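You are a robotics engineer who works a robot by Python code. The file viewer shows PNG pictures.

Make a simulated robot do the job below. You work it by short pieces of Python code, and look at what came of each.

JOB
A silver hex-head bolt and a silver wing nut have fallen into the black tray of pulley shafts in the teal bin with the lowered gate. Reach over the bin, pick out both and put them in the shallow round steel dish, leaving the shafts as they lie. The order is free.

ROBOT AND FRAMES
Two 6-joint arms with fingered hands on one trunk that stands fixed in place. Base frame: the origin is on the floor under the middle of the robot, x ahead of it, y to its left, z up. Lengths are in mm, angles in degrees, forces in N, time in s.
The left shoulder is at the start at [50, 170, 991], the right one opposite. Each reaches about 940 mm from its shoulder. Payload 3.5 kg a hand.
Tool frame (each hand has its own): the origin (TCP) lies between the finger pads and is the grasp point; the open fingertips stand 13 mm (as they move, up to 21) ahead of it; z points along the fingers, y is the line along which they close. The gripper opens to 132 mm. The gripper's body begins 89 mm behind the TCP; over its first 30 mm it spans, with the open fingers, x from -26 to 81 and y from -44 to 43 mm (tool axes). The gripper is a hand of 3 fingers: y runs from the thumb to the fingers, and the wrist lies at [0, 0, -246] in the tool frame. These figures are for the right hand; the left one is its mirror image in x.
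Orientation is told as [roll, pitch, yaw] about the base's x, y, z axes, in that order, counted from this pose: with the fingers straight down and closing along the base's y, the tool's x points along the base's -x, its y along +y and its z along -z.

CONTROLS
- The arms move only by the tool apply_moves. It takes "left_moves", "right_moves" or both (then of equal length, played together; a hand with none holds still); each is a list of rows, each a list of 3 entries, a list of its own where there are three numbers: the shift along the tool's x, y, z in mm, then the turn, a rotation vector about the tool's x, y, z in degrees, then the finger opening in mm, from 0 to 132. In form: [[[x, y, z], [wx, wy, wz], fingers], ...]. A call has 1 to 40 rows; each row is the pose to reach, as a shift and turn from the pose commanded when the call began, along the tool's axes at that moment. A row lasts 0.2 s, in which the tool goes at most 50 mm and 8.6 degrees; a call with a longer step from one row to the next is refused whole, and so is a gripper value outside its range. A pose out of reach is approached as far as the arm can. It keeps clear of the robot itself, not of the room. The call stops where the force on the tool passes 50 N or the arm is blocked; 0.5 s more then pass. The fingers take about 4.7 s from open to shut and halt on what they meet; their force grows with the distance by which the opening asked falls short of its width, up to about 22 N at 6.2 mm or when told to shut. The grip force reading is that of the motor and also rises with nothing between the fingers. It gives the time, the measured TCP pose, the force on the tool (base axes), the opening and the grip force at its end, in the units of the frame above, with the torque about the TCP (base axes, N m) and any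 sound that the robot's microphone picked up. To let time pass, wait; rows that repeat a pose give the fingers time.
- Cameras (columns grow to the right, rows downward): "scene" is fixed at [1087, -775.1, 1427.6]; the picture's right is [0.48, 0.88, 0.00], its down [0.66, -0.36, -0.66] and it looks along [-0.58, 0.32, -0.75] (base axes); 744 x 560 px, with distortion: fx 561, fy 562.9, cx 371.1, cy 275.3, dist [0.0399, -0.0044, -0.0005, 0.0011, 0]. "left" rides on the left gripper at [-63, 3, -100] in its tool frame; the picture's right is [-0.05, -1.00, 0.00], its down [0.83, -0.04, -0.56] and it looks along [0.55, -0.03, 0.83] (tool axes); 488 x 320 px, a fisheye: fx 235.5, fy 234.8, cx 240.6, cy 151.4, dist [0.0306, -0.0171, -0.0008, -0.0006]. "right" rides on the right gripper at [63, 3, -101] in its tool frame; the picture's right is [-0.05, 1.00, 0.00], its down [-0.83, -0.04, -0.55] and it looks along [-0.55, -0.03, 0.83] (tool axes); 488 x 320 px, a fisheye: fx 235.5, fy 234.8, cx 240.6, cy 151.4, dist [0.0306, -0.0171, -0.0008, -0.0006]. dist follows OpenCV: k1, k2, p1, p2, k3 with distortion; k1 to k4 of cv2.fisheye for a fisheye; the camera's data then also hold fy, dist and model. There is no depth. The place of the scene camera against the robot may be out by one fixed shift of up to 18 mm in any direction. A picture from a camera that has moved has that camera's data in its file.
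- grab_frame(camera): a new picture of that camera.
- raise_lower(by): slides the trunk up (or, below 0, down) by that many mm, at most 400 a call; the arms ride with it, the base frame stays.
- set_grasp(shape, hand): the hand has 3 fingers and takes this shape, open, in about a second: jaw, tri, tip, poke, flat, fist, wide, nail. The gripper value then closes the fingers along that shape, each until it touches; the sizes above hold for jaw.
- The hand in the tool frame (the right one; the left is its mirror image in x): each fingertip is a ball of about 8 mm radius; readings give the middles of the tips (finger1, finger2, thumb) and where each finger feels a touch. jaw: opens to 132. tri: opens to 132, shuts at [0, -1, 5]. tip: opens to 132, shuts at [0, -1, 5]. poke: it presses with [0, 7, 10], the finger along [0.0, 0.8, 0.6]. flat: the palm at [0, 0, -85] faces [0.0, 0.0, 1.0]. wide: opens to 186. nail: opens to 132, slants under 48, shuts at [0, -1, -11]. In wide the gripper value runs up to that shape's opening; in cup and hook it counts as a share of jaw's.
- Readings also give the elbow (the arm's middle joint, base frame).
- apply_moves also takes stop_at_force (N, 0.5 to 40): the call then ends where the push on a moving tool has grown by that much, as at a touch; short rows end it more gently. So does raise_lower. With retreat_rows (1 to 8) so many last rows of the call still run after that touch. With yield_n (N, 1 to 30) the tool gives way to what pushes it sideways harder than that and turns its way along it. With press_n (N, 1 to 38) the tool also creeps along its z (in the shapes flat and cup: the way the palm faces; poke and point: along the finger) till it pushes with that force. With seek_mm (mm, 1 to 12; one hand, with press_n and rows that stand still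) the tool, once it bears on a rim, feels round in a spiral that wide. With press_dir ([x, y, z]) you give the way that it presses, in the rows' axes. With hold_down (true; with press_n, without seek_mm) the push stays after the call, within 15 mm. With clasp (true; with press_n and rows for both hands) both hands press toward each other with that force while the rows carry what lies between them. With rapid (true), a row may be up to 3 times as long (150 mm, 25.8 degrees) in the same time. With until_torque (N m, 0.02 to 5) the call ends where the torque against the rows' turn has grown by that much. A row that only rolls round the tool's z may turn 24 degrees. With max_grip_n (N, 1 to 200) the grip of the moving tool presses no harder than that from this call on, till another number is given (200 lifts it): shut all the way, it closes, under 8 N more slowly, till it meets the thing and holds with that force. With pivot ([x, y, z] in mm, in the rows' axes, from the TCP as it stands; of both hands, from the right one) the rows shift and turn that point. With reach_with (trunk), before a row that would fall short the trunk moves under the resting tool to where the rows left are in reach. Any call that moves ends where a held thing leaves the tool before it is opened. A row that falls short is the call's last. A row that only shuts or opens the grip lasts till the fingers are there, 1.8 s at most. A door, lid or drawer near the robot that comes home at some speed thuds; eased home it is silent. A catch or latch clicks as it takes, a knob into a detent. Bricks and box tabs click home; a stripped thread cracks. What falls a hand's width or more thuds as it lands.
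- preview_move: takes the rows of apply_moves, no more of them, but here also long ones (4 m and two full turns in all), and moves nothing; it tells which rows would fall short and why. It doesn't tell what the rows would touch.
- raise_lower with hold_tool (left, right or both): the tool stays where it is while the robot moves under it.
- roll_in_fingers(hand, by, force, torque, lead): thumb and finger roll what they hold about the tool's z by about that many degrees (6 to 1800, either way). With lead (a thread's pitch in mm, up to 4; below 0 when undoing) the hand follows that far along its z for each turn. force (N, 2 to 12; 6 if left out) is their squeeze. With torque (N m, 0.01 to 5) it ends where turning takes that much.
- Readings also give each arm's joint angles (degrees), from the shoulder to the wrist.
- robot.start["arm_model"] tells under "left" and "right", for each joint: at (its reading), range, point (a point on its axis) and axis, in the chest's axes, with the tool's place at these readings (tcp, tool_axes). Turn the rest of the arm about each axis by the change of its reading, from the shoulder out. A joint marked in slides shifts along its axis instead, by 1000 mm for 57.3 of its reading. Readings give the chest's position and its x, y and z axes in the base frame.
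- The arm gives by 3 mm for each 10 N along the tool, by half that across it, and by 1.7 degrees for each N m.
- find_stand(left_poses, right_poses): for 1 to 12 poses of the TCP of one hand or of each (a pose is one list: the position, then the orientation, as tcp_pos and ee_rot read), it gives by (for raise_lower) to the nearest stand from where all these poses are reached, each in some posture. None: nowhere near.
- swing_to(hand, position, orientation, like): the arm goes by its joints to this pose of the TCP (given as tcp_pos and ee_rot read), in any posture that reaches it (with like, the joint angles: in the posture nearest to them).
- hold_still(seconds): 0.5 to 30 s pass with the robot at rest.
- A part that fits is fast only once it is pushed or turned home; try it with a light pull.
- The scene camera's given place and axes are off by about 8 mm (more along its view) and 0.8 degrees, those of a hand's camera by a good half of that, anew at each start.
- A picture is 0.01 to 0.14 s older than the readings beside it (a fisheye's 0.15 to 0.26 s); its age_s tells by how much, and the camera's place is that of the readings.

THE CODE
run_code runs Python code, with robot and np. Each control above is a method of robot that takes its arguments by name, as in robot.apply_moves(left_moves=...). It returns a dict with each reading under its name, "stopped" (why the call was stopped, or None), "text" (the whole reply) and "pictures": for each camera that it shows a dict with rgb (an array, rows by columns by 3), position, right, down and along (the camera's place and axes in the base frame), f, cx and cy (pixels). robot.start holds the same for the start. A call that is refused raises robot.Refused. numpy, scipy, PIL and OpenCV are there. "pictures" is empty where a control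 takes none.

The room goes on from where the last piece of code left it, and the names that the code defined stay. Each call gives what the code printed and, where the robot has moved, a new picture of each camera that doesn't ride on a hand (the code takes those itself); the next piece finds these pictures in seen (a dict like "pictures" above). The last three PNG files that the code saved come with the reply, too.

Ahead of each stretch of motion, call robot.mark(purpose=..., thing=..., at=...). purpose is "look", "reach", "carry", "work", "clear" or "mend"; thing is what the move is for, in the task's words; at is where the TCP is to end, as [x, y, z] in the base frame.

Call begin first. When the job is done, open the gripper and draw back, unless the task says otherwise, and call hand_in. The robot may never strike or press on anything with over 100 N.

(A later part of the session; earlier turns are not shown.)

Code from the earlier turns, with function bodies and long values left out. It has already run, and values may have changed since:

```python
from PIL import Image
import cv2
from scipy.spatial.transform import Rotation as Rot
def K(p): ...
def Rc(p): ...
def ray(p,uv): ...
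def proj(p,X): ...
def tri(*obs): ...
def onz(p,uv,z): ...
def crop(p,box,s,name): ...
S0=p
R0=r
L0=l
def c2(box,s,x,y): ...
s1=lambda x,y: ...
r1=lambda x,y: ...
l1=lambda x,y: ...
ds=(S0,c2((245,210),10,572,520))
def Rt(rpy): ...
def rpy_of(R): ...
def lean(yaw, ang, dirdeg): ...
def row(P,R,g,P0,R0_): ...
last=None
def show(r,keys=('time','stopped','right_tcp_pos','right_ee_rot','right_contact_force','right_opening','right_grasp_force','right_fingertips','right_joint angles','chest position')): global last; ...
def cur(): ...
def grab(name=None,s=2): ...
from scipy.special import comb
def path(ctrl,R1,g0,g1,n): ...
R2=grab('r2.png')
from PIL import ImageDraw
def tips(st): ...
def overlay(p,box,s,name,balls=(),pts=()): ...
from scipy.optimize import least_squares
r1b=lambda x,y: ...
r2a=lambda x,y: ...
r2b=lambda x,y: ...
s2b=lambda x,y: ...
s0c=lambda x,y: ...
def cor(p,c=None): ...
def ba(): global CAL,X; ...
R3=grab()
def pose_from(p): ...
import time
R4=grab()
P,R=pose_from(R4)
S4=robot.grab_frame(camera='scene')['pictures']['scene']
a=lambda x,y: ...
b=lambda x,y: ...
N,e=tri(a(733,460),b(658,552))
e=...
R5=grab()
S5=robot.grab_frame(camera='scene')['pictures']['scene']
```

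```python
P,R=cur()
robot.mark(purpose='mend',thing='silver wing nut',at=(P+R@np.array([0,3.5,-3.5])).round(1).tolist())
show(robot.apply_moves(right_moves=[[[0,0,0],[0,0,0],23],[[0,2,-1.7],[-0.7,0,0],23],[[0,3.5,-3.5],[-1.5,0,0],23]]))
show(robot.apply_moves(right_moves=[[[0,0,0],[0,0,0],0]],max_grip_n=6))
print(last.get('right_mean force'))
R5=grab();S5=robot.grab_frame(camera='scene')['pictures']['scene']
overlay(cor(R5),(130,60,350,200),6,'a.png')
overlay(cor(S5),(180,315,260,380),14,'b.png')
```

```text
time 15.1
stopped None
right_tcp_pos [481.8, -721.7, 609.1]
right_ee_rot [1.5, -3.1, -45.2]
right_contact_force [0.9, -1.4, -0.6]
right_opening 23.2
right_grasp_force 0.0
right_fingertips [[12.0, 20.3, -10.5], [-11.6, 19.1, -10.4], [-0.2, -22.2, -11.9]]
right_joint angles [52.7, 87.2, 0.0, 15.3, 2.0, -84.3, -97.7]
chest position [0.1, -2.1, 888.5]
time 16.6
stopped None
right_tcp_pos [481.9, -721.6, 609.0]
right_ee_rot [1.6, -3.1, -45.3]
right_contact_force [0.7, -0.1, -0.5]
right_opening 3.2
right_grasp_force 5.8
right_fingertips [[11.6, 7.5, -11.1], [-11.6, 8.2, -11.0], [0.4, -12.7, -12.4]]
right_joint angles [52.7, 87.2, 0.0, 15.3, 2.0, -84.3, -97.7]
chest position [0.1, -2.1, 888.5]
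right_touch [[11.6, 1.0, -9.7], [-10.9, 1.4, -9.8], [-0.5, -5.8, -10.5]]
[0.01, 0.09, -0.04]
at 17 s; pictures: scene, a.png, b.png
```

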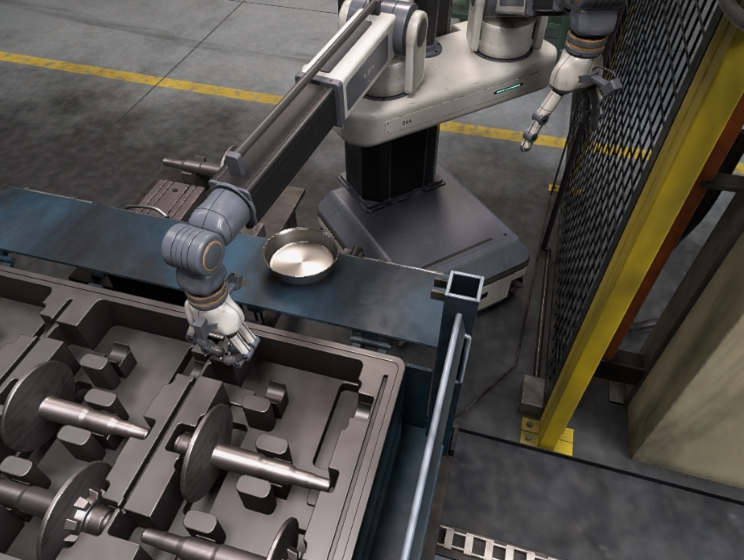

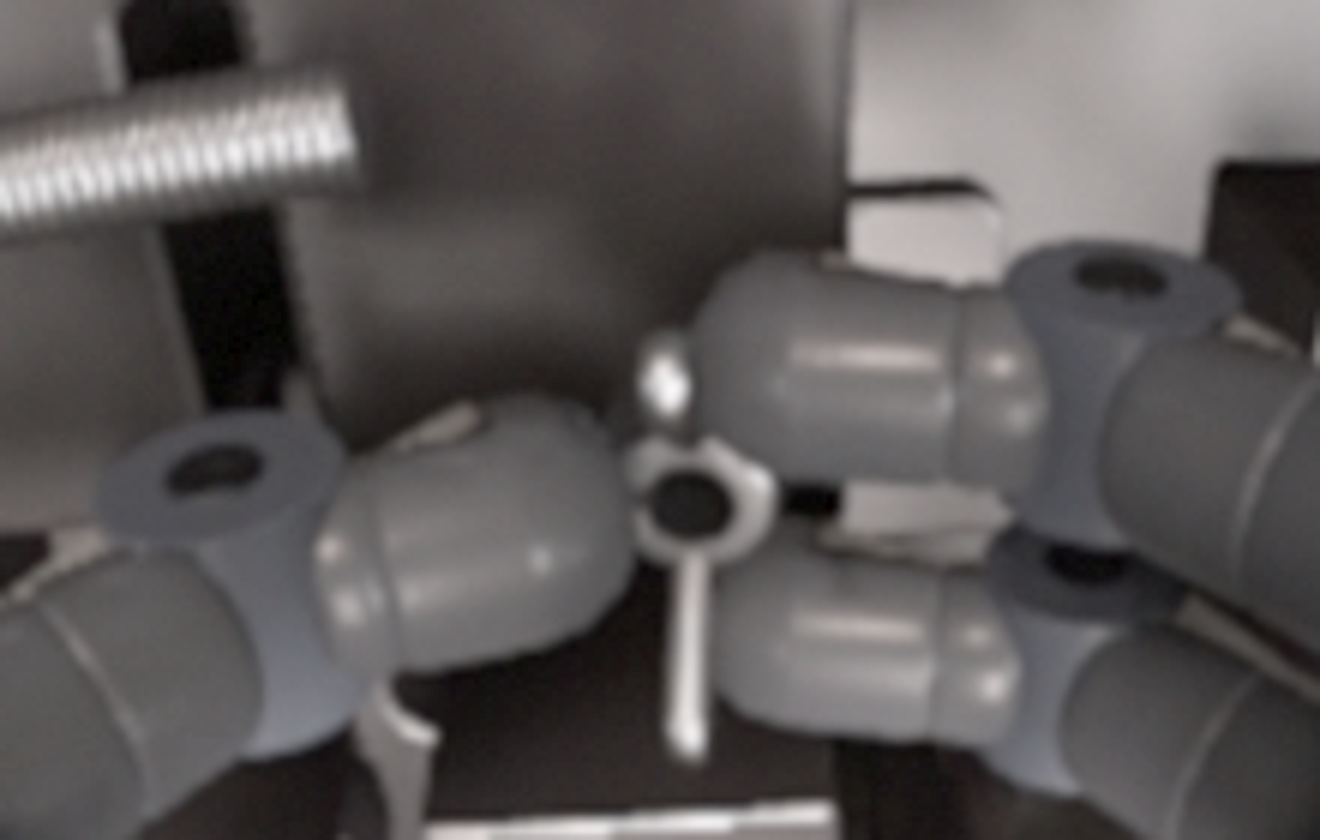

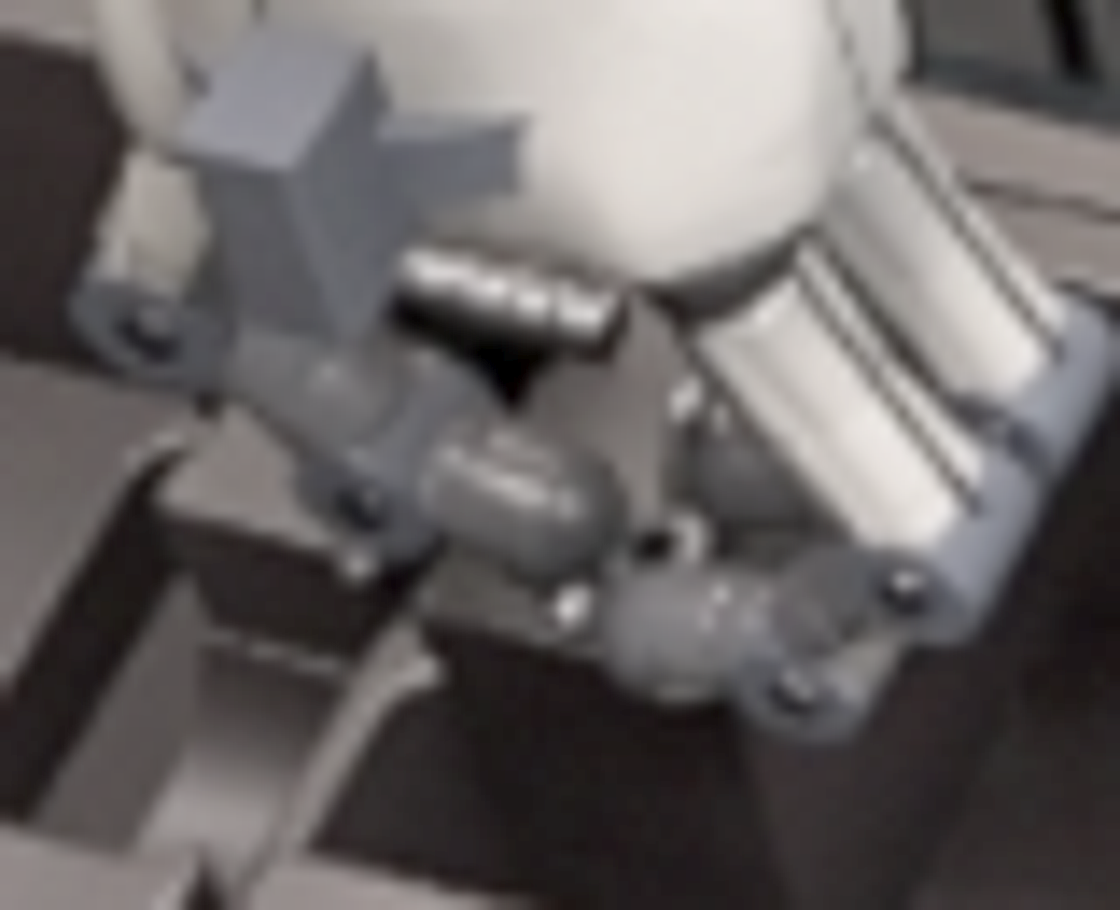

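```python
rimS=[c2((245,210),10,*u) for u in [(178,420),(938,410),(570,175),(545,668),(278,265),(820,235),(262,590),(860,565),(400,648),(730,635)]]
rimL=[c2((388,90),10,*u) for u in [(400,235),(570,400),(300,718),(108,520),(440,640),(230,315)]]
def f(v): return [np.linalg.norm(onz(cor(S0),u,v[2])[:2]-v[:2])-v[3] for u in rimS]+[np.linalg.norm(onz(cor(L0),u,v[2])[:2]-v[:2])-v[3] for u in rimL]
s=least_squares(f,[330,-515,630,70]);print(s.x,s.fun.round(1))
for u in [(250,530),(590,315),(885,505)]: print(np.linalg.norm(onz(cor(S0),c2((245,210),10,*u),603)[:2]-X['dish'][:2]))
P,R=cur()
def onx(p,uv,x):
    o,d=ray(p,uv);o=R.T@(o-P);d=R.T@d;return (o+d*(x-o[0])/d[0]).round(1)
b=lambda x,y:(cor(S5),c2((180,315),14,x,y))
print('f2 distal',onx(*b(790,692),-21),'mid',onx(*b(900,585),-22),'thumb distal',onx(*b(362,508),-9),'mid',onx(*b(135,330),-10))
a=lambda x,y:(cor(R5),c2((130,60),6,x,y))
print('f1 distal',onx(*a(1120,275),21),'thumb',onx(*a(215,468),9))
print('disc top',tri((cor(S0),(205,440)),(cor(R2),(578/2,430/2))))
```

```text
[ 329.28669731 -512.61313057  632.43960858   73.0211432 ] [ 2.8  0.7 -5.5 -4.3  0.7 -4.2 -0.6  0.6 -4.4 -2.5 -1.1  6.8 -1.8  6.2
  2.   4.7]
63.84295079981509
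58.57037455986757
63.379384330984735
f2 distal [-21.   29.3 -19.8] mid [-22.   49.3 -48.6] thumb distal [ -9.  -33.5 -18.8] mid [-10.  -56.2 -46.4]
f1 distal [ 21.   28.5 -17.2] thumb [  9.  -32.9 -16.2]
disc top (array([ 618.6, -800.7,  625.5]), [1.4, 1.4])
at 17 s; pictures: none, as the robot has not moved
```

```python
rimR=[(619/2,245/2),(650/2,318/2),(690/2,327/2),(712/2,156/2),(660/2,178/2)]
def onp(p,uv,c,n):
    o,d=ray(p,uv);return o+d*((c-o)@n)/(d@n)
def nn(v): n=np.array([v[4],v[5],1]);return n/np.linalg.norm(n)
def f(v): return [np.linalg.norm(onp(cor(p),u,v[:3],nn(v))-v[:3])-v[3] for p,us in ((S0,rimS),(L0,rimL),(R0,rimR)) for u in us]
s=least_squares(f,[330,-515,630,70,0,0]);print(s.x,s.fun.round(1));nd=nn(s.x);rimC=s.x[:3];print(np.degrees(np.arccos(nd[2])),np.degrees(np.arctan2(nd[1],nd[0])))
for u in [(250,530),(590,315),(885,505)]: print(np.linalg.norm(onp(cor(S0),c2((245,210),10,*u),X['dish'],nd)-X['dish']))
```

```text
[ 3.29713353e+02 -5.12826462e+02  6.32385597e+02  7.44827162e+01
 -6.22898377e-02  6.74236936e-02] [ 0.9 -0.9  0.7 -0.2  1.2 -0.6  0.8  0.1 -0.8 -0.5 -1.  -1.   0.   0.4
 -1.4  1.5  1.3  0.6  1.  -1.2 -0.8]
5.244661309118321 132.73350685414943
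63.42271167345929
64.37389733562159
63.376285724891154
at 17 s; pictures: none, as the robot has not moved
```

```python
Rd=lean(-135,5.2,-47)
Dn=X['dish']+Rd@np.array([-25,-2,0])
def carry(end,R1,n,top=715,up=np.array([0,0,1.])):
    P0,Ra=cur();rows=[row(P0+[0,0,h],Ra,0,P0,Ra) for h in (5,13,22)]
    A=P0+[0,0,22];C=np.array([A,[A[0],A[1],top-20],np.r_[(A[:2]+end[:2])/2,top-15],end+up*(top-end[2]),end+up*45,end]);m=len(C)-1
    rv=Rot.from_matrix(Ra.T@R1).as_rotvec()
    for i in range(1,n+1):
        t=i/n;s=t+0.5*t*t*(1-t)
        P=sum(comb(m,k)*s**k*(1-s)**(m-k)*C[k] for k in range(m+1))
        u=min(1,t/0.85);u=.4*u+.6*(3*u*u-2*u**3)
        rows.append(row(P,Ra@Rot.from_rotvec(rv*u).as_matrix(),0,P0,Ra))
    return rows
rows=carry(Dn+nd*9,Rd,19,up=nd)
P0,Ra=cur()
ok=True
for r_ in rows:
    Pw=P0+Ra@r_[0];dd=np.linalg.norm((Pw-rimC)[:2]);print(Pw.round(),round(dd))
    if 40<dd<140 and Pw[2]<655: ok=False
pv=robot.preview_move(right_moves=rows)['text'];print(pv,ok)
if ok and 'every row' in pv:
    robot.mark(purpose='carry',thing='silver wing nut',at=Dn.round(1).tolist())
    show(robot.apply_moves(right_moves=rows))
    R6=grab('r.png');S6=robot.grab_frame(camera='scene')['pictures']['scene']
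    overlay(cor(S6),(245,200,355,300),10,'b.png',tips(last),[X['dish']])
```

```text
[ 482. -722.  614.] 258
[ 482. -722.  622.] 258
[ 482. -722.  631.] 258
[ 480. -719.  647.] 255
[ 473. -711.  660.] 244
[ 461. -699.  671.] 228
[ 447. -683.  680.] 206
[ 430. -664.  686.] 181
[ 412. -643.  690.] 154
[ 393. -622.  693.] 126
[ 375. -602.  693.] 100
[ 358. -584.  691.] 77
[ 344. -568.  687.] 57
[ 332. -555.  681.] 42
[ 323. -545.  673.] 33
[ 317. -538.  664.] 28
[ 313. -534.  655.] 27
[ 311. -531.  645.] 26
[ 310. -530.  635.] 26
[ 310. -530.  626.] 26
[ 310. -530.  619.] 26
[ 311. -531.  612.] 26
every row is in reach
right fingertips at the last pose, as now bent (base frame): [[323.0, -527.0, 623.0], [306.0, -544.0, 623.0], [299.0, -521.0, 622.0]] True
time 21.3
stopped None
right_tcp_pos [308.9, -532.2, 614.3]
right_ee_rot [4.8, 0.1, -134.8]
right_contact_force [0.1, -0.5, -0.1]
right_opening 1.3
right_grasp_force 5.8
right_fingertips [[11.6, 6.7, -11.3], [-12.1, 7.2, -11.3], [0.4, -12.7, -12.4]]
right_joint angles [55.0, 86.0, 0.0, 0.3, 0.9, -81.2, -10.3]
chest position [-0.1, -1.9, 888.5]
right_touch [[6.5, 0.6, -4.3], [-6.8, 1.2, -4.2], [-0.3, -8.2, -4.5]]
b.png [479. 533.] 40
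b.png [366. 512.] 40
b.png [462. 457.] 39
at 21 s; pictures: scene, r.png, b.png
```

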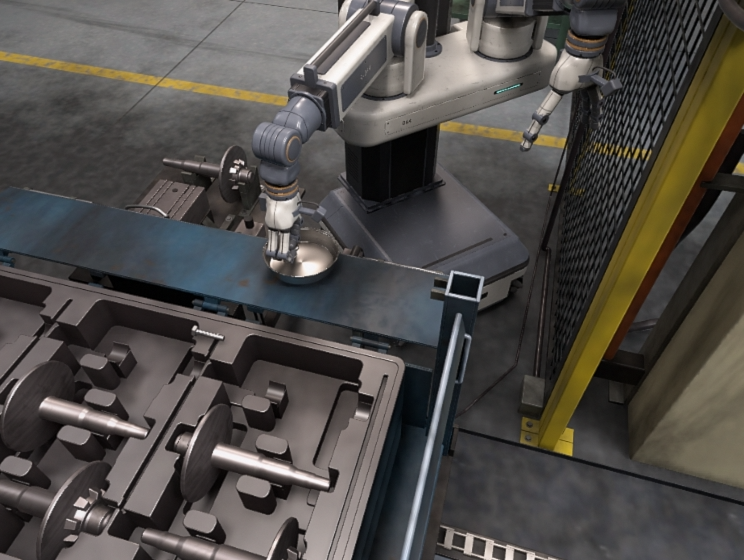

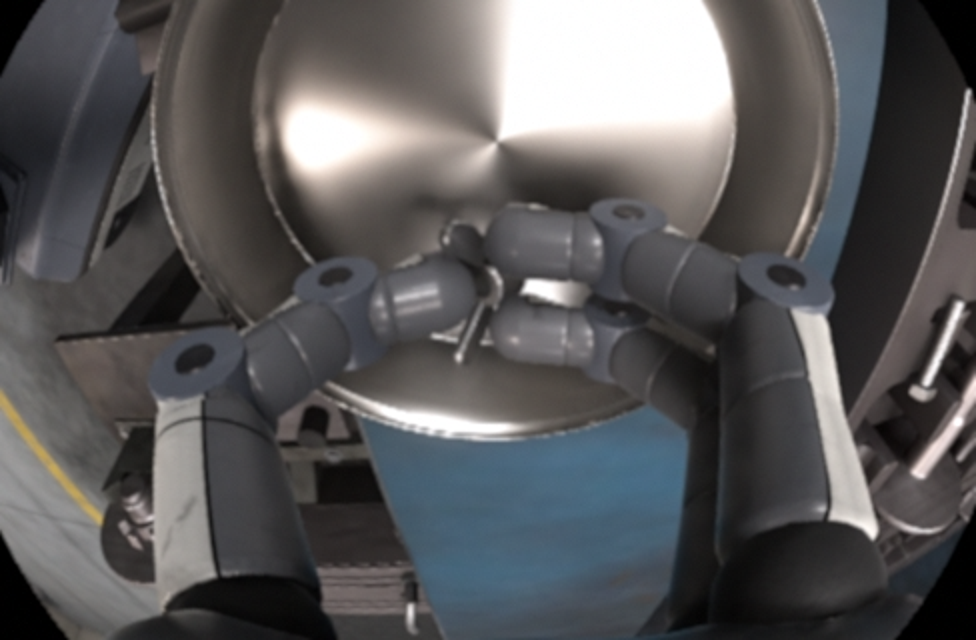

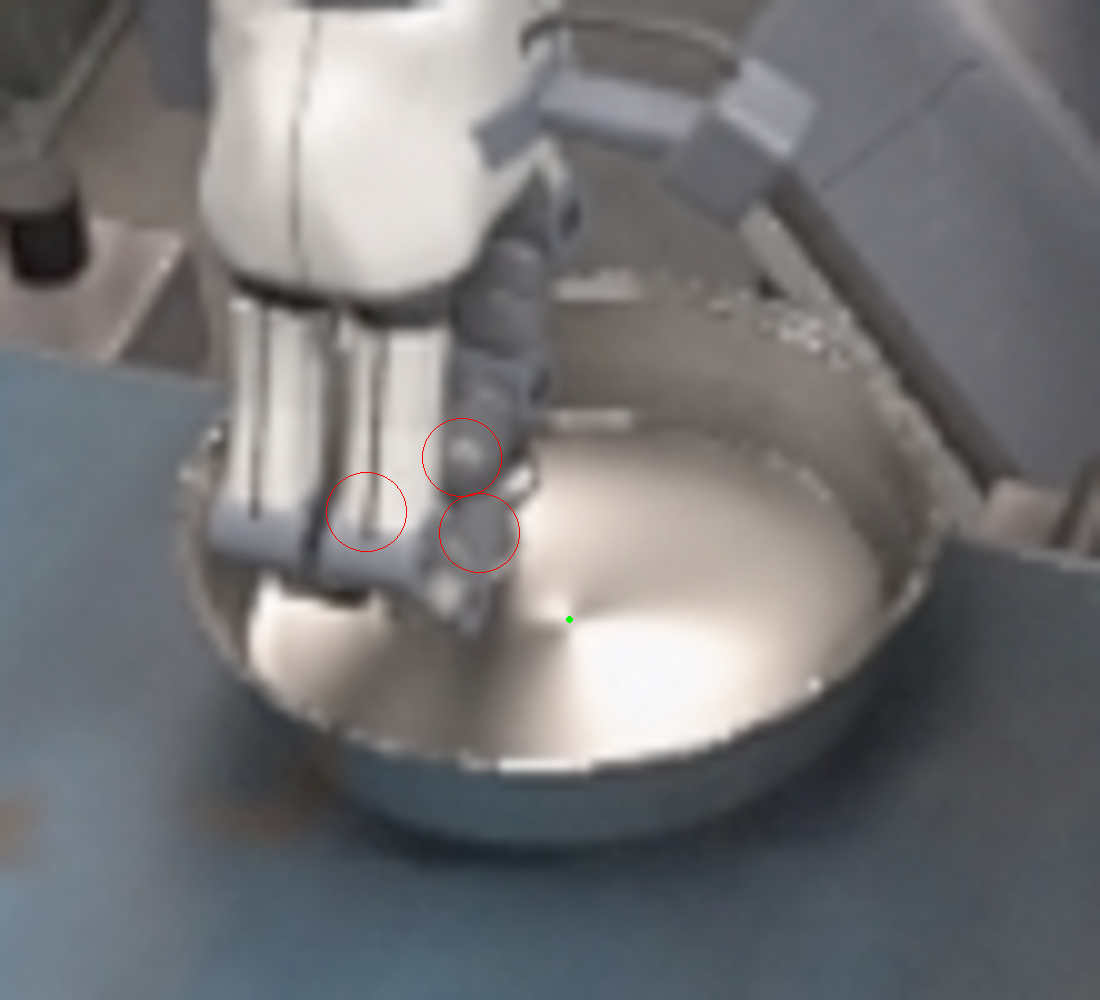

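```python
print(tri((cor(S0),ds[1]),(cor(R6),(498/2-.5,142/2-.5))))
show(robot.apply_moves(right_moves=[[[1.5,0.5,4],[0,0,0],0],[[3,1,8],[0,0,0],0],[[3.5,1,10],[0,0,0],0],[[3.5,1,11.5],[0,0,0],0],[[3.5,1,13],[0,0,0],0]],stop_at_force=2.5))
R7=grab();overlay(cor(R7),(130,60,350,200),6,'a.png')
```

```text
(array([ 332.8, -515.4,  605.5]), [0.0, 0.0])
time 22.4
stopped stopped in row 3 (right hand): the force on the tool changed by as much as was asked; the commanded pose now lies on the row's line, as far along as the tool got
right_tcp_pos [311.6, -531.2, 607.3]
right_ee_rot [5.1, -0.1, -134.9]
right_contact_force [-0.5, 0.6, 0.4]
right_opening 1.4
right_grasp_force 6.7
right_fingertips [[11.6, 6.7, -11.3], [-12.1, 7.2, -11.3], [0.4, -12.7, -12.4]]
right_joint angles [54.6, 85.2, 0.0, 0.3, 0.9, -80.1, -9.9]
chest position [-0.1, -1.8, 888.5]
right_touch [[7.3, 1.4, -4.3], [-7.1, 1.4, -4.1], [-0.4, -8.2, -4.2]]
at 22 s; pictures: scene, a.png
```

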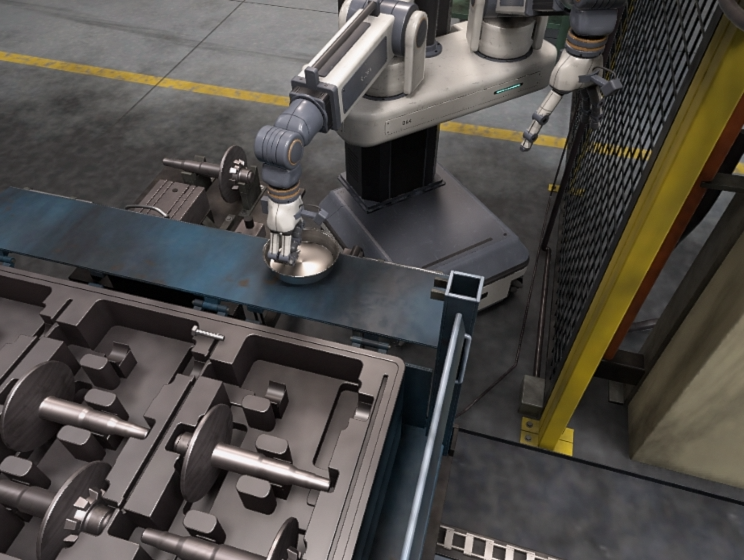

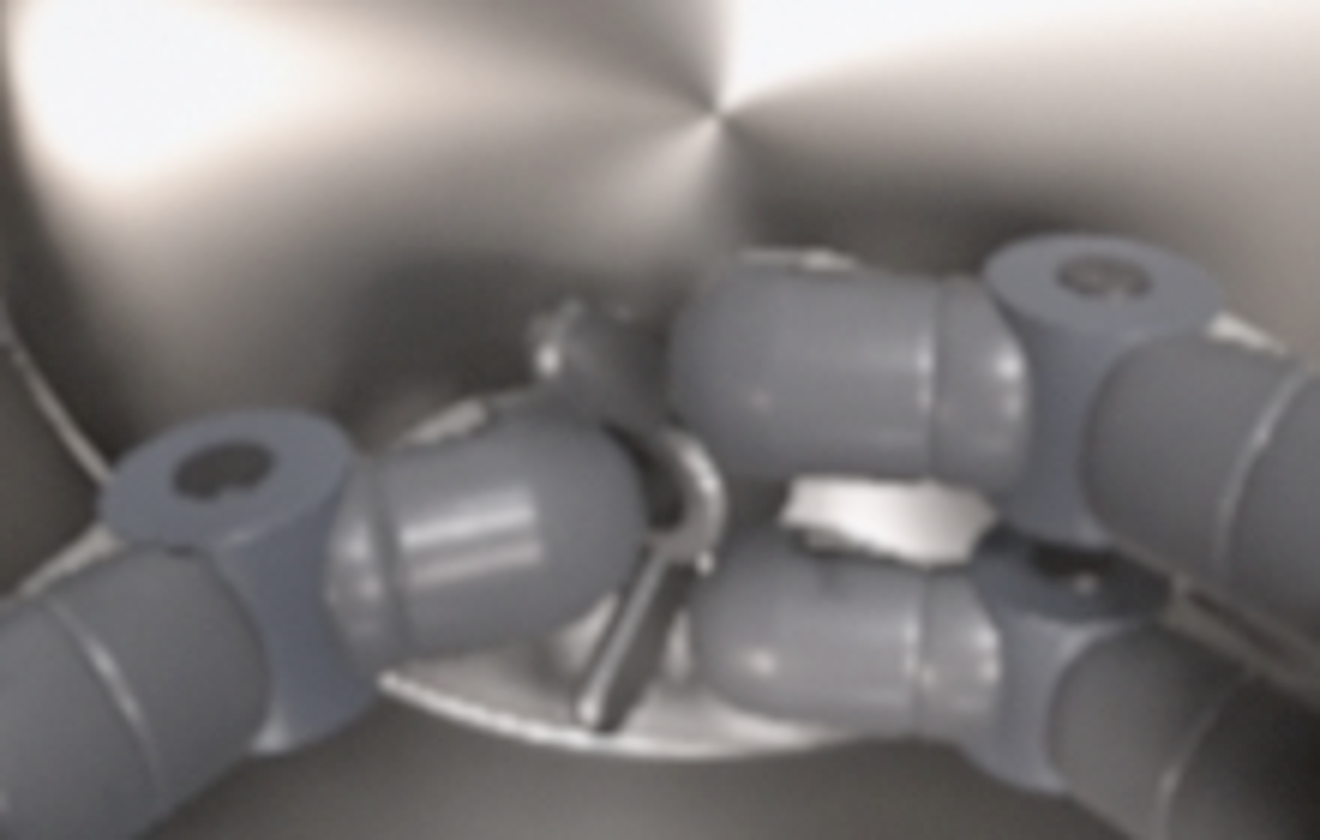

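```python
P,R=cur()
robot.mark(purpose='clear',thing='silver wing nut',at=(P+[0,0,50]).round(1).tolist())
show(robot.apply_moves(right_moves=[[[0,0,0],[0,0,0],20]]))
R7=grab();overlay(cor(R7),(130,60,350,200),5,'a.png')
def rect(p,c,ex,ey,z,w=50,h=35,s=10):
    xs,ys=np.meshgrid(np.arange(-w,w,1/s),np.arange(-h,h,1/s))
    W=np.array([c[0],c[1],z])+xs[...,None]*ex+ys[...,None]*ey
    u=proj(cor(p),W.reshape(-1,3)).reshape(*xs.shape,2).astype(np.float32)
    im=Image.fromarray(cv2.remap(p['rgb'],u[...,0],u[...,1],cv2.INTER_CUBIC));d=ImageDraw.Draw(im)
    for x in range(-w,w,10):
        for y in range(-30,h,10): d.ellipse([(x+w)*s-2,(y+h)*s-2,(x+w)*s+2,(y+h)*s+2],fill='red' if x or y else 'lime')
    return im
Rb=Rt([0,0,-134]);Cb=np.array([424.6,-734.2])
rect(R2,Cb,Rb[:,0],Rb[:,1],610).save('b.png')
rect(R3,Cb,Rb[:,0],Rb[:,1],616).save('c.png')
```

```text
time 23.4
stopped None
right_tcp_pos [311.8, -531.7, 607.0]
right_ee_rot [5.1, -0.1, -134.9]
right_contact_force [-0.1, -0.1, -0.3]
right_opening 18.7
right_grasp_force 0.1
right_fingertips [[12.6, 17.8, -10.7], [-12.1, 18.3, -11.3], [-0.1, -19.8, -11.9]]
right_joint angles [54.6, 85.1, 0.0, 0.3, 0.9, -80.1, -9.9]
chest position [-0.1, -1.8, 888.5]
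at 23 s; pictures: scene, a.png, b.png, c.png
```

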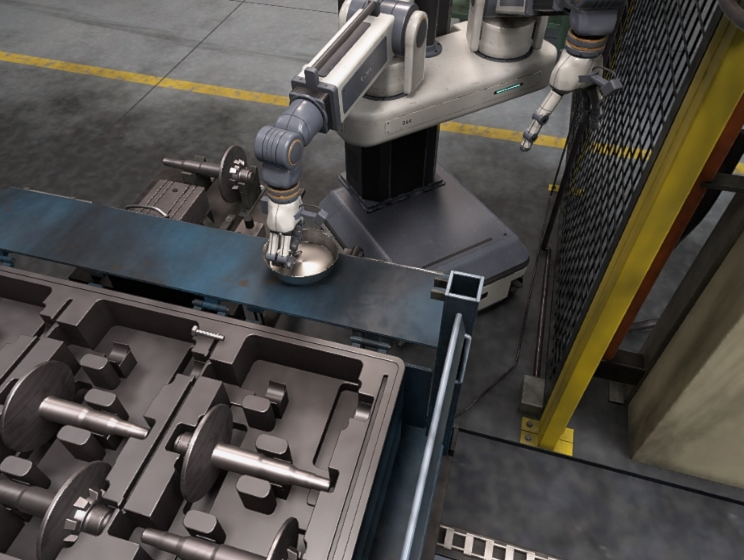

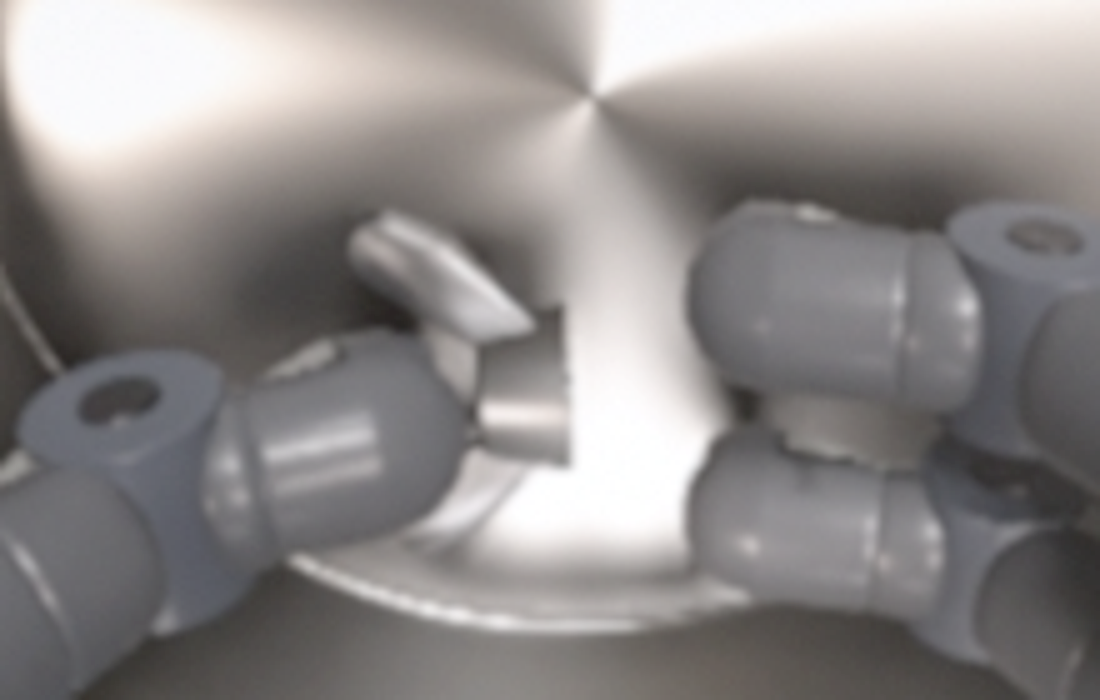

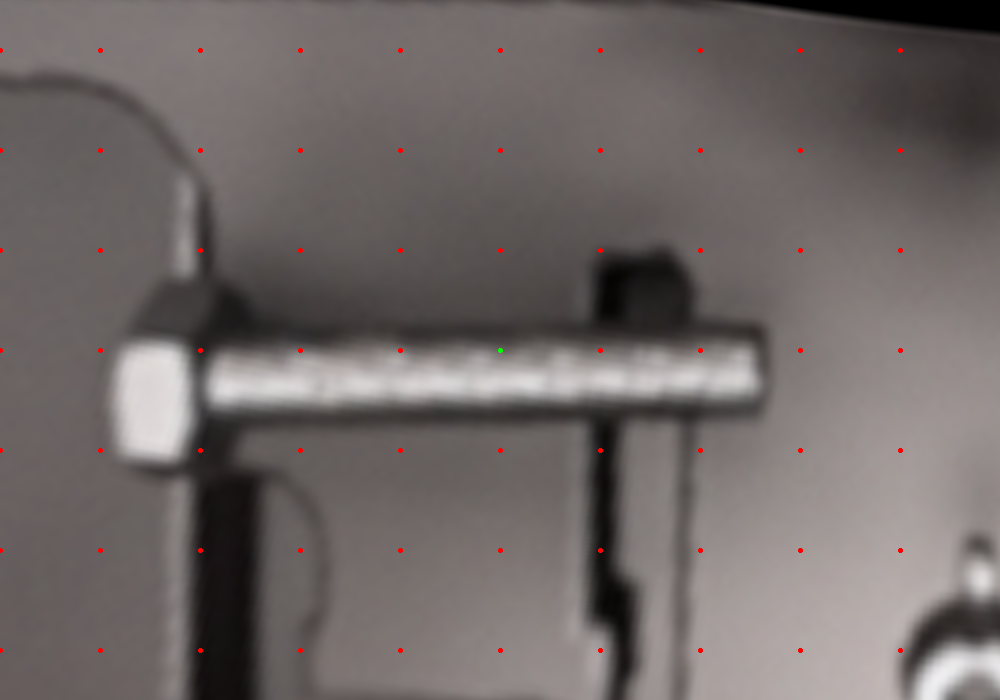

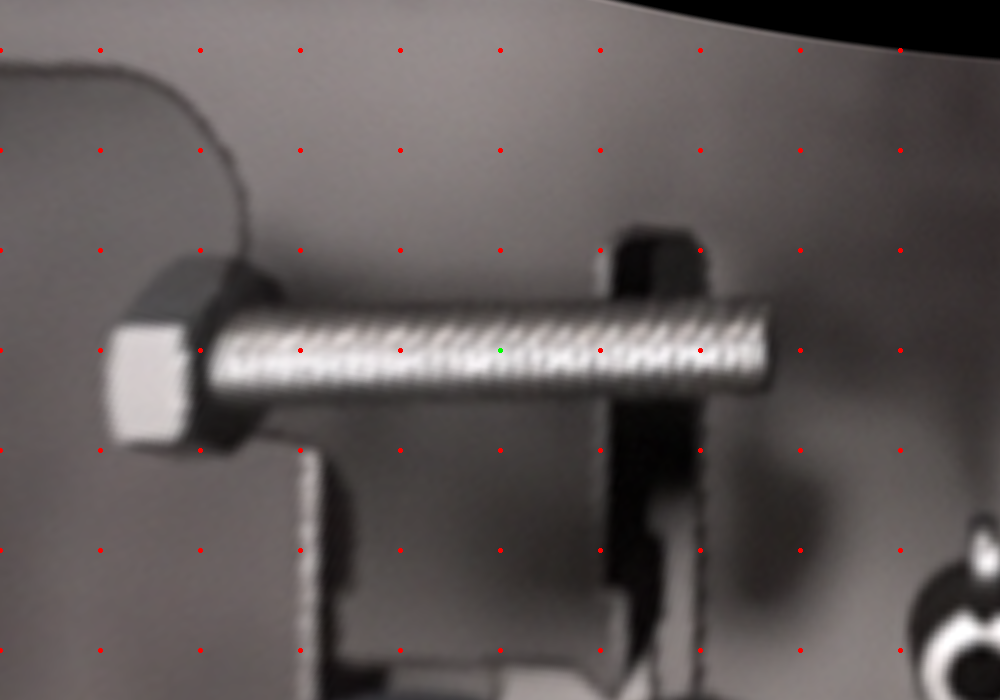

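```python
Rb=Rt([0,0,-134.3]);Gb=np.r_[Cb,608]+Rb@np.array([-4.5,0.8,0]);print(Gb)
P,R=cur()
robot.mark(purpose='reach',thing='silver hex-head bolt',at=Gb.round(1).tolist())
rows=path([P+R@np.array([0,-1,-35]),P+[0,0,95],np.r_[(P[:2]+Gb[:2])/2,700],Gb+[0,0,75],Gb+[0,0,24]],Rb,20,20,17)
ok=True
for r_ in rows:
    Pw=P+R@r_[0];dd=np.linalg.norm((Pw-rimC)[:2]);print(Pw.round(),round(dd))
    if 36<dd<140 and Pw[2]<655: ok=False
pv=robot.preview_move(right_moves=rows)['text'];print(pv,ok)
if ok and 'every row' in pv:
    show(robot.apply_moves(right_moves=rows))
    R8=grab();S8=robot.grab_frame(camera='scene')['pictures']['scene']
    B=[np.r_[Cb,z]+Rb[:,0]*x for x,z in ((26.5,614.7),(-4.5,616.6),(-27,618))]
    overlay(cor(R8),(130,50,350,200),6,'a.png',tips(last),B)
    overlay(cor(S8),(165,295,245,365),14,'b.png',tips(last),B)
    rect(R8,Cb,Rb[:,0],Rb[:,1],610).save('c.png')
```

```text
[ 422.0296854  -737.97934953  608.        ]
[ 311. -531.  613.] 26
[ 311. -531.  622.] 26
[ 312. -533.  632.] 27
[ 314. -536.  644.] 28
[ 317. -543.  655.] 33
[ 323. -554.  666.] 42
[ 332. -570.  675.] 57
[ 343. -591.  682.] 79
[ 356. -614.  685.] 105
[ 370. -640.  685.] 133
[ 383. -666.  682.] 162
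[ 396. -689.  677.] 188
[ 406. -708.  669.] 210
[ 414. -723.  660.] 226
[ 419. -732.  650.] 237
[ 421. -737.  640.] 242
[ 422. -738.  632.] 243
every row is in reach
right fingertips at the last pose, as now bent (base frame): [[443.0, -740.0, 643.0], [426.0, -758.0, 643.0], [407.0, -722.0, 644.0]] True
time 27.4
stopped None
right_tcp_pos [422.4, -736.4, 630.0]
right_ee_rot [0.2, 0.1, -134.4]
right_contact_force [0.1, -0.8, 0.0]
right_opening 18.8
right_grasp_force 0.0
right_fingertips [[12.6, 17.8, -10.7], [-12.1, 18.3, -11.3], [-0.1, -19.8, -11.9]]
right_joint angles [56.7, 89.1, 0.0, 14.7, 0.2, -88.8, -12.3]
chest position [0.0, -2.1, 888.5]
a.png [933. 400.] 114
a.png [925. 688.] 101
a.png [419. 584.] 107
b.png [588. 570.] 63
b.png [400. 528.] 62
b.png [630. 307.] 61
at 27 s; pictures: scene, a.png, b.png, c.png
```

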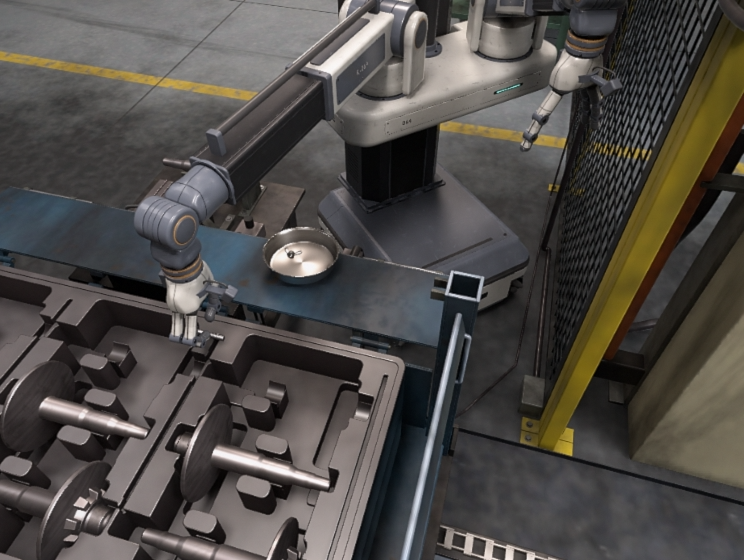

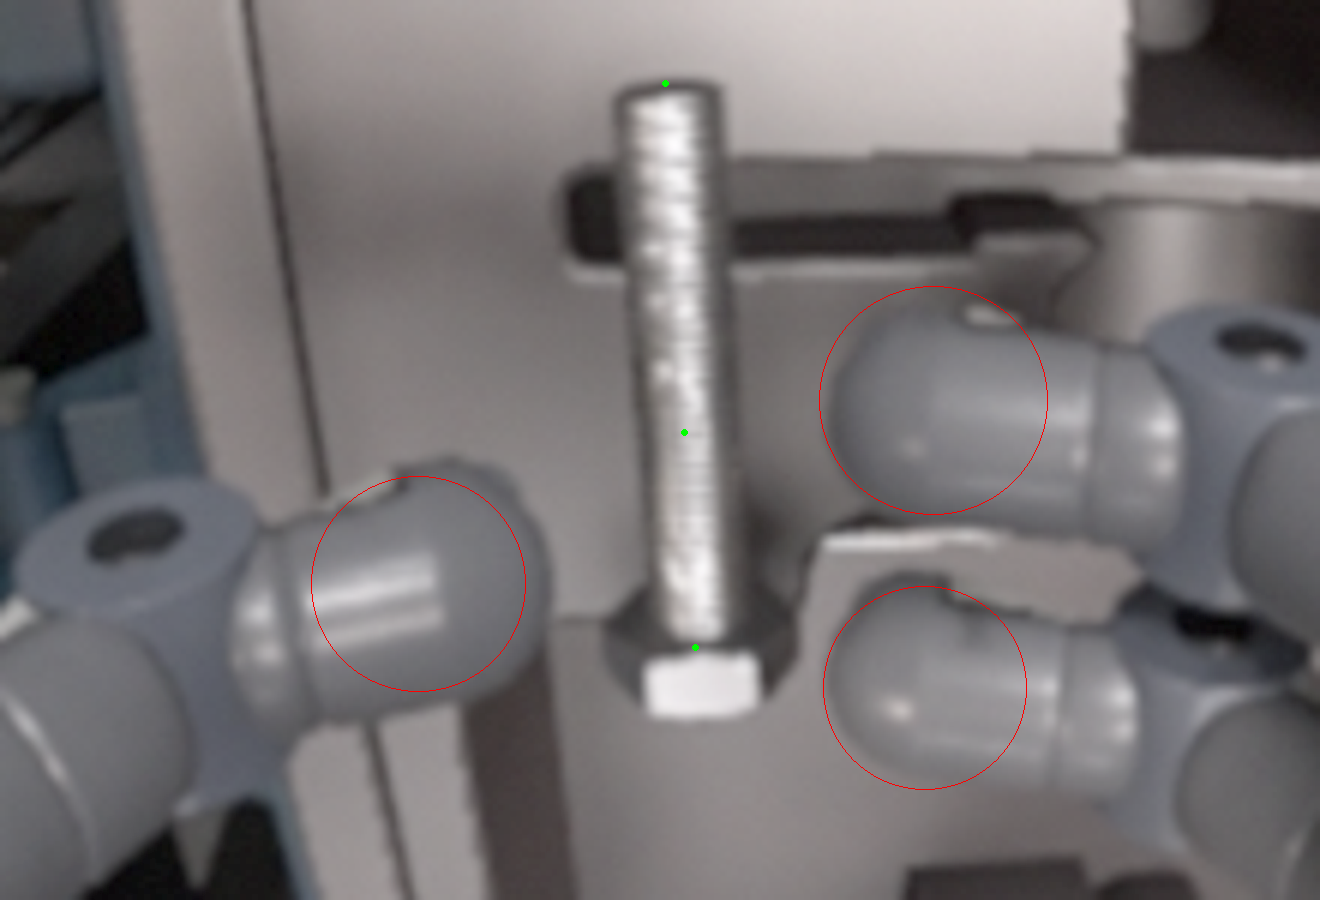

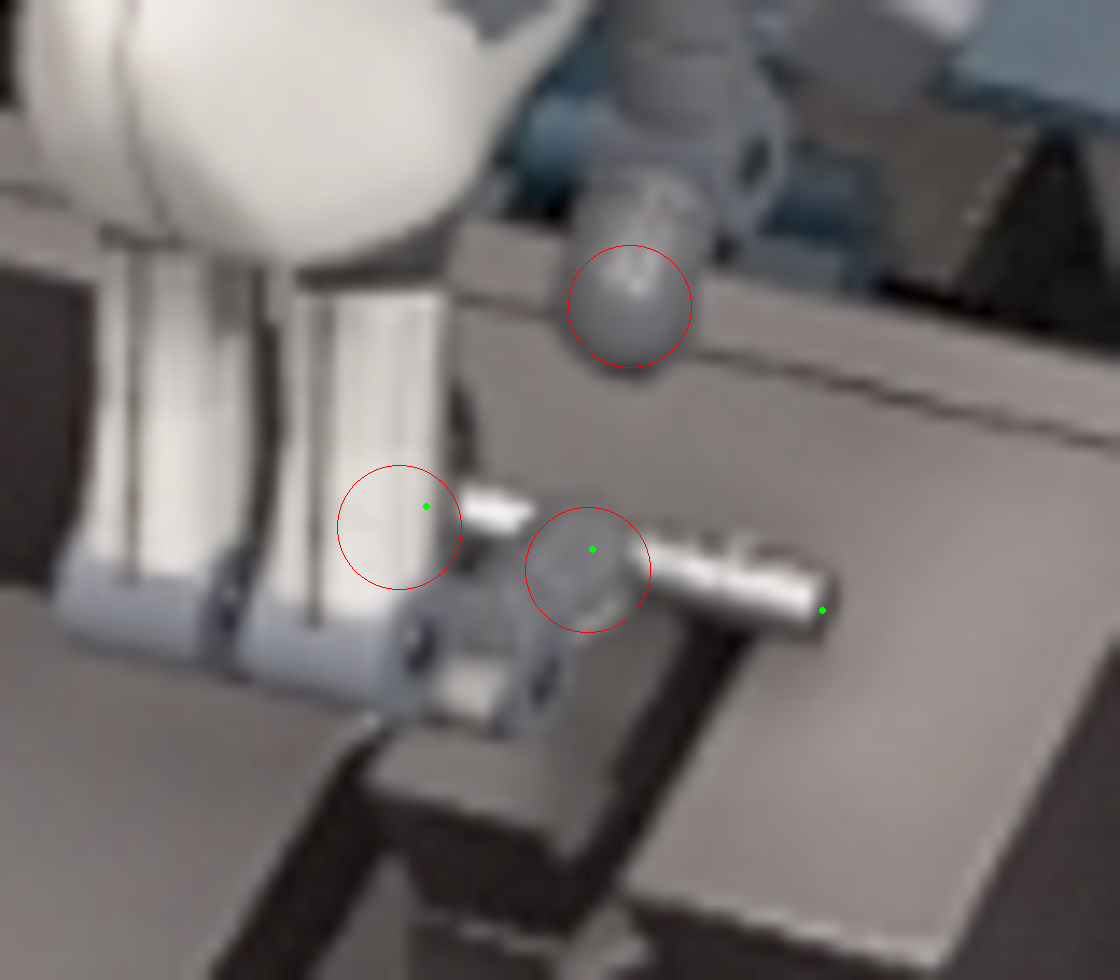

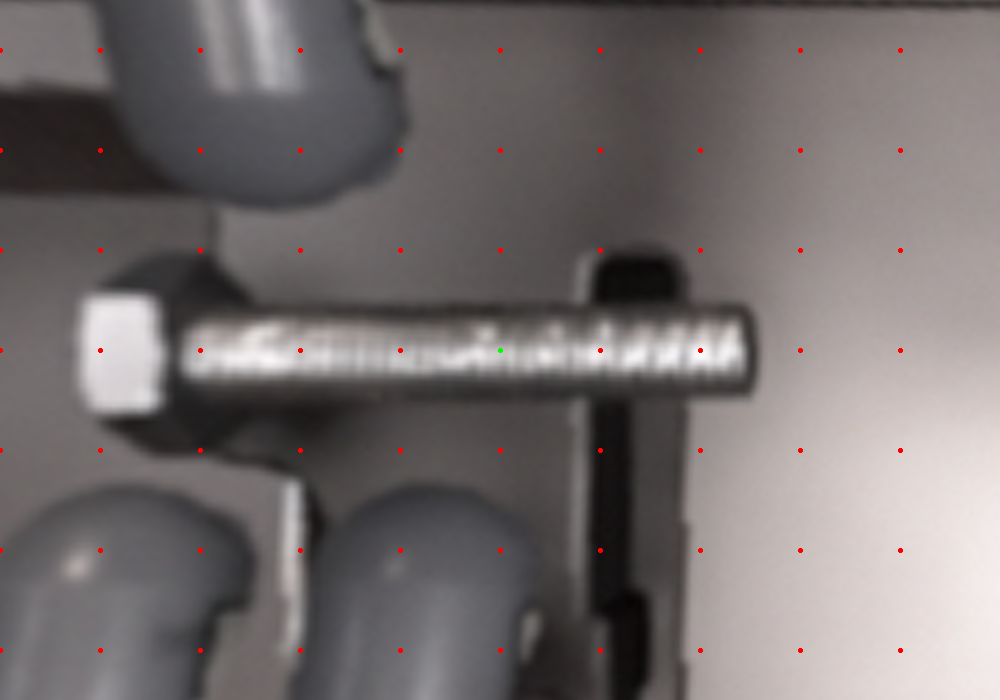

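```python
P,R=cur();Pm=(P+pose_from(R8)[0])/2;d=R.T@(Gb+[0,0,3]-Pm);print(Pm,d)
show(robot.apply_moves(right_moves=[[(d*s).tolist(),[0,0,0],20] for s in (.3,.62,.87,1)]))
show(robot.apply_moves(right_moves=[[[0,0,0],[0,0,0],20]]*3,press_n=3));print(last.get('right_mean force'))
R9=grab()
overlay(cor(R9),(130,50,350,200),6,'a.png',tips(last),B)
```

```text
[ 422.37672902 -736.36341418  629.89936741] [-1.43033883  0.81668968 18.8998657 ]
time 28.5
stopped None
right_tcp_pos [422.0, -738.7, 613.5]
right_ee_rot [0.2, 0.1, -134.4]
right_contact_force [-0.3, -0.4, -0.4]
right_opening 18.8
right_grasp_force 0.1
right_fingertips [[12.6, 17.8, -10.7], [-12.1, 18.3, -11.3], [-0.1, -19.8, -11.9]]
right_joint angles [56.9, 87.6, 0.0, 14.8, 0.2, -87.3, -12.5]
chest position [0.0, -2.1, 888.5]
time 29.3
stopped None
right_tcp_pos [422.0, -739.0, 610.6]
right_ee_rot [0.2, 0.1, -134.4]
right_contact_force [0.2, -0.7, -0.7]
right_opening 18.8
right_grasp_force 0.1
right_fingertips [[12.6, 17.8, -10.7], [-12.1, 18.3, -11.3], [-0.1, -19.8, -11.9]]
right_joint angles [56.9, 87.3, 0.0, 14.8, 0.2, -87.0, -12.5]
chest position [0.0, -2.1, 888.5]
[0.36, -0.03, 0.28]
a.png [956. 402.] 114
a.png [946. 690.] 101
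a.png [439. 587.] 108
at 29 s; pictures: scene, a.png
```

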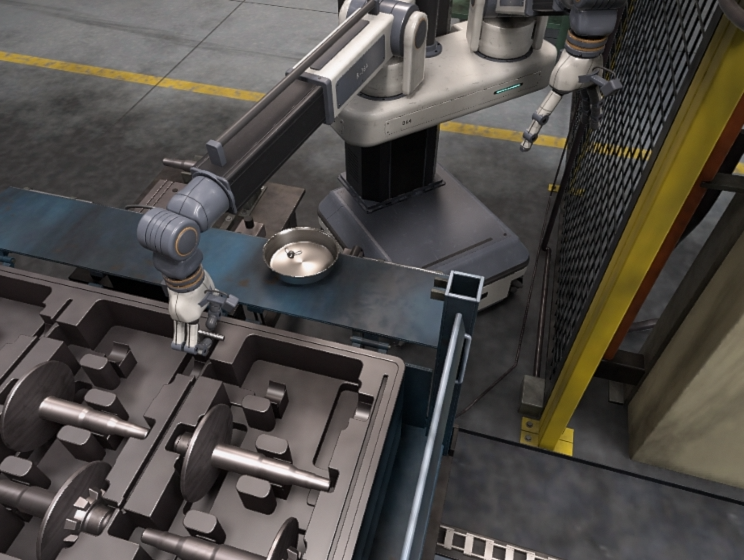

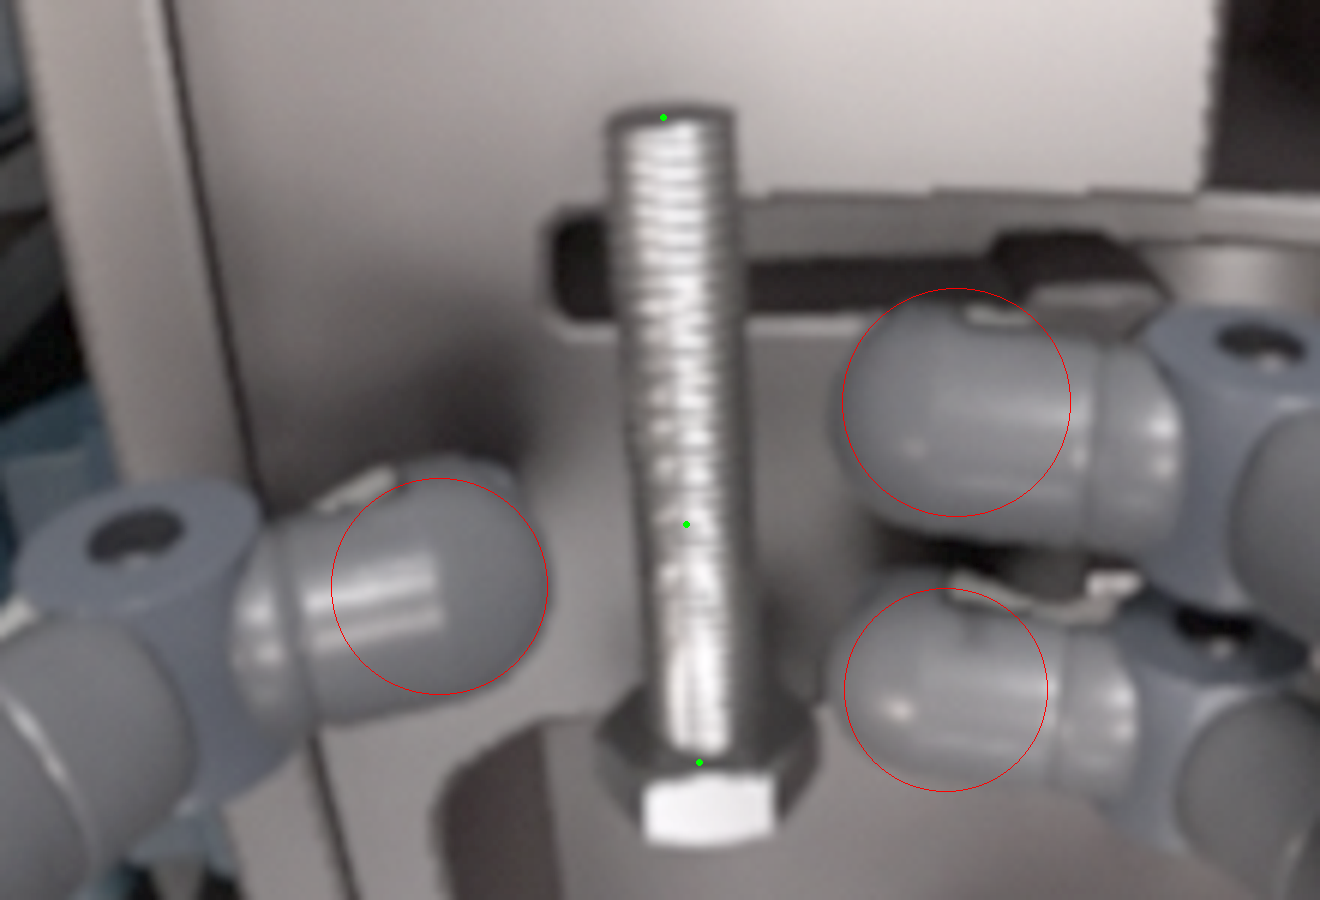

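```python
show(robot.apply_moves(right_moves=[[[0,0,1],[0,0,0],20]]+[[[0,0,1.5],[0,0,0],20]]*3,press_n=3));print(last.get('right_mean force'))
if last.get('right_touch') and any(t is not None for t in last['right_touch']):
    show(robot.apply_moves(right_moves=[[[0,0,0],[0,0,0],0]],press_n=3,max_grip_n=5));print(last.get('right_mean force'))
R9=grab()
overlay(cor(R9),(130,50,350,200),6,'a.png')
```

```text
time 30.3
stopped None
right_tcp_pos [421.6, -738.9, 605.8]
right_ee_rot [0.3, 0.1, -134.4]
right_contact_force [-0.2, -0.3, 2.2]
right_opening 19.6
right_grasp_force 0.1
right_fingertips [[12.6, 17.8, -10.7], [-12.1, 18.3, -11.3], [-0.8, -19.0, -12.1]]
right_joint angles [56.9, 87.0, 0.0, 14.8, 0.2, -86.7, -12.5]
chest position [-0.1, -1.9, 888.6]
right_touch [[10.4, 14.6, -3.2], [-11.0, 16.0, -2.7], [0.5, -18.5, -2.4]]
[0.64, -0.4, 3.0]
time 31.7
stopped None
right_tcp_pos [421.5, -738.9, 605.4]
right_ee_rot [0.3, 0.1, -134.4]
right_contact_force [-0.1, -0.1, 1.7]
right_opening 6.9
right_grasp_force 5.5
right_fingertips [[11.9, 10.7, -10.7], [-12.3, 10.5, -11.3], [0.1, -13.2, -12.7]]
right_joint angles [56.9, 87.0, 0.0, 14.8, 0.2, -86.7, -12.5]
chest position [-0.1, -1.9, 888.5]
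right_touch [[11.7, 6.8, -7.2], [-13.6, 5.8, -9.7], [-0.7, -6.6, -11.1]]
None
at 32 s; pictures: scene, a.png
```

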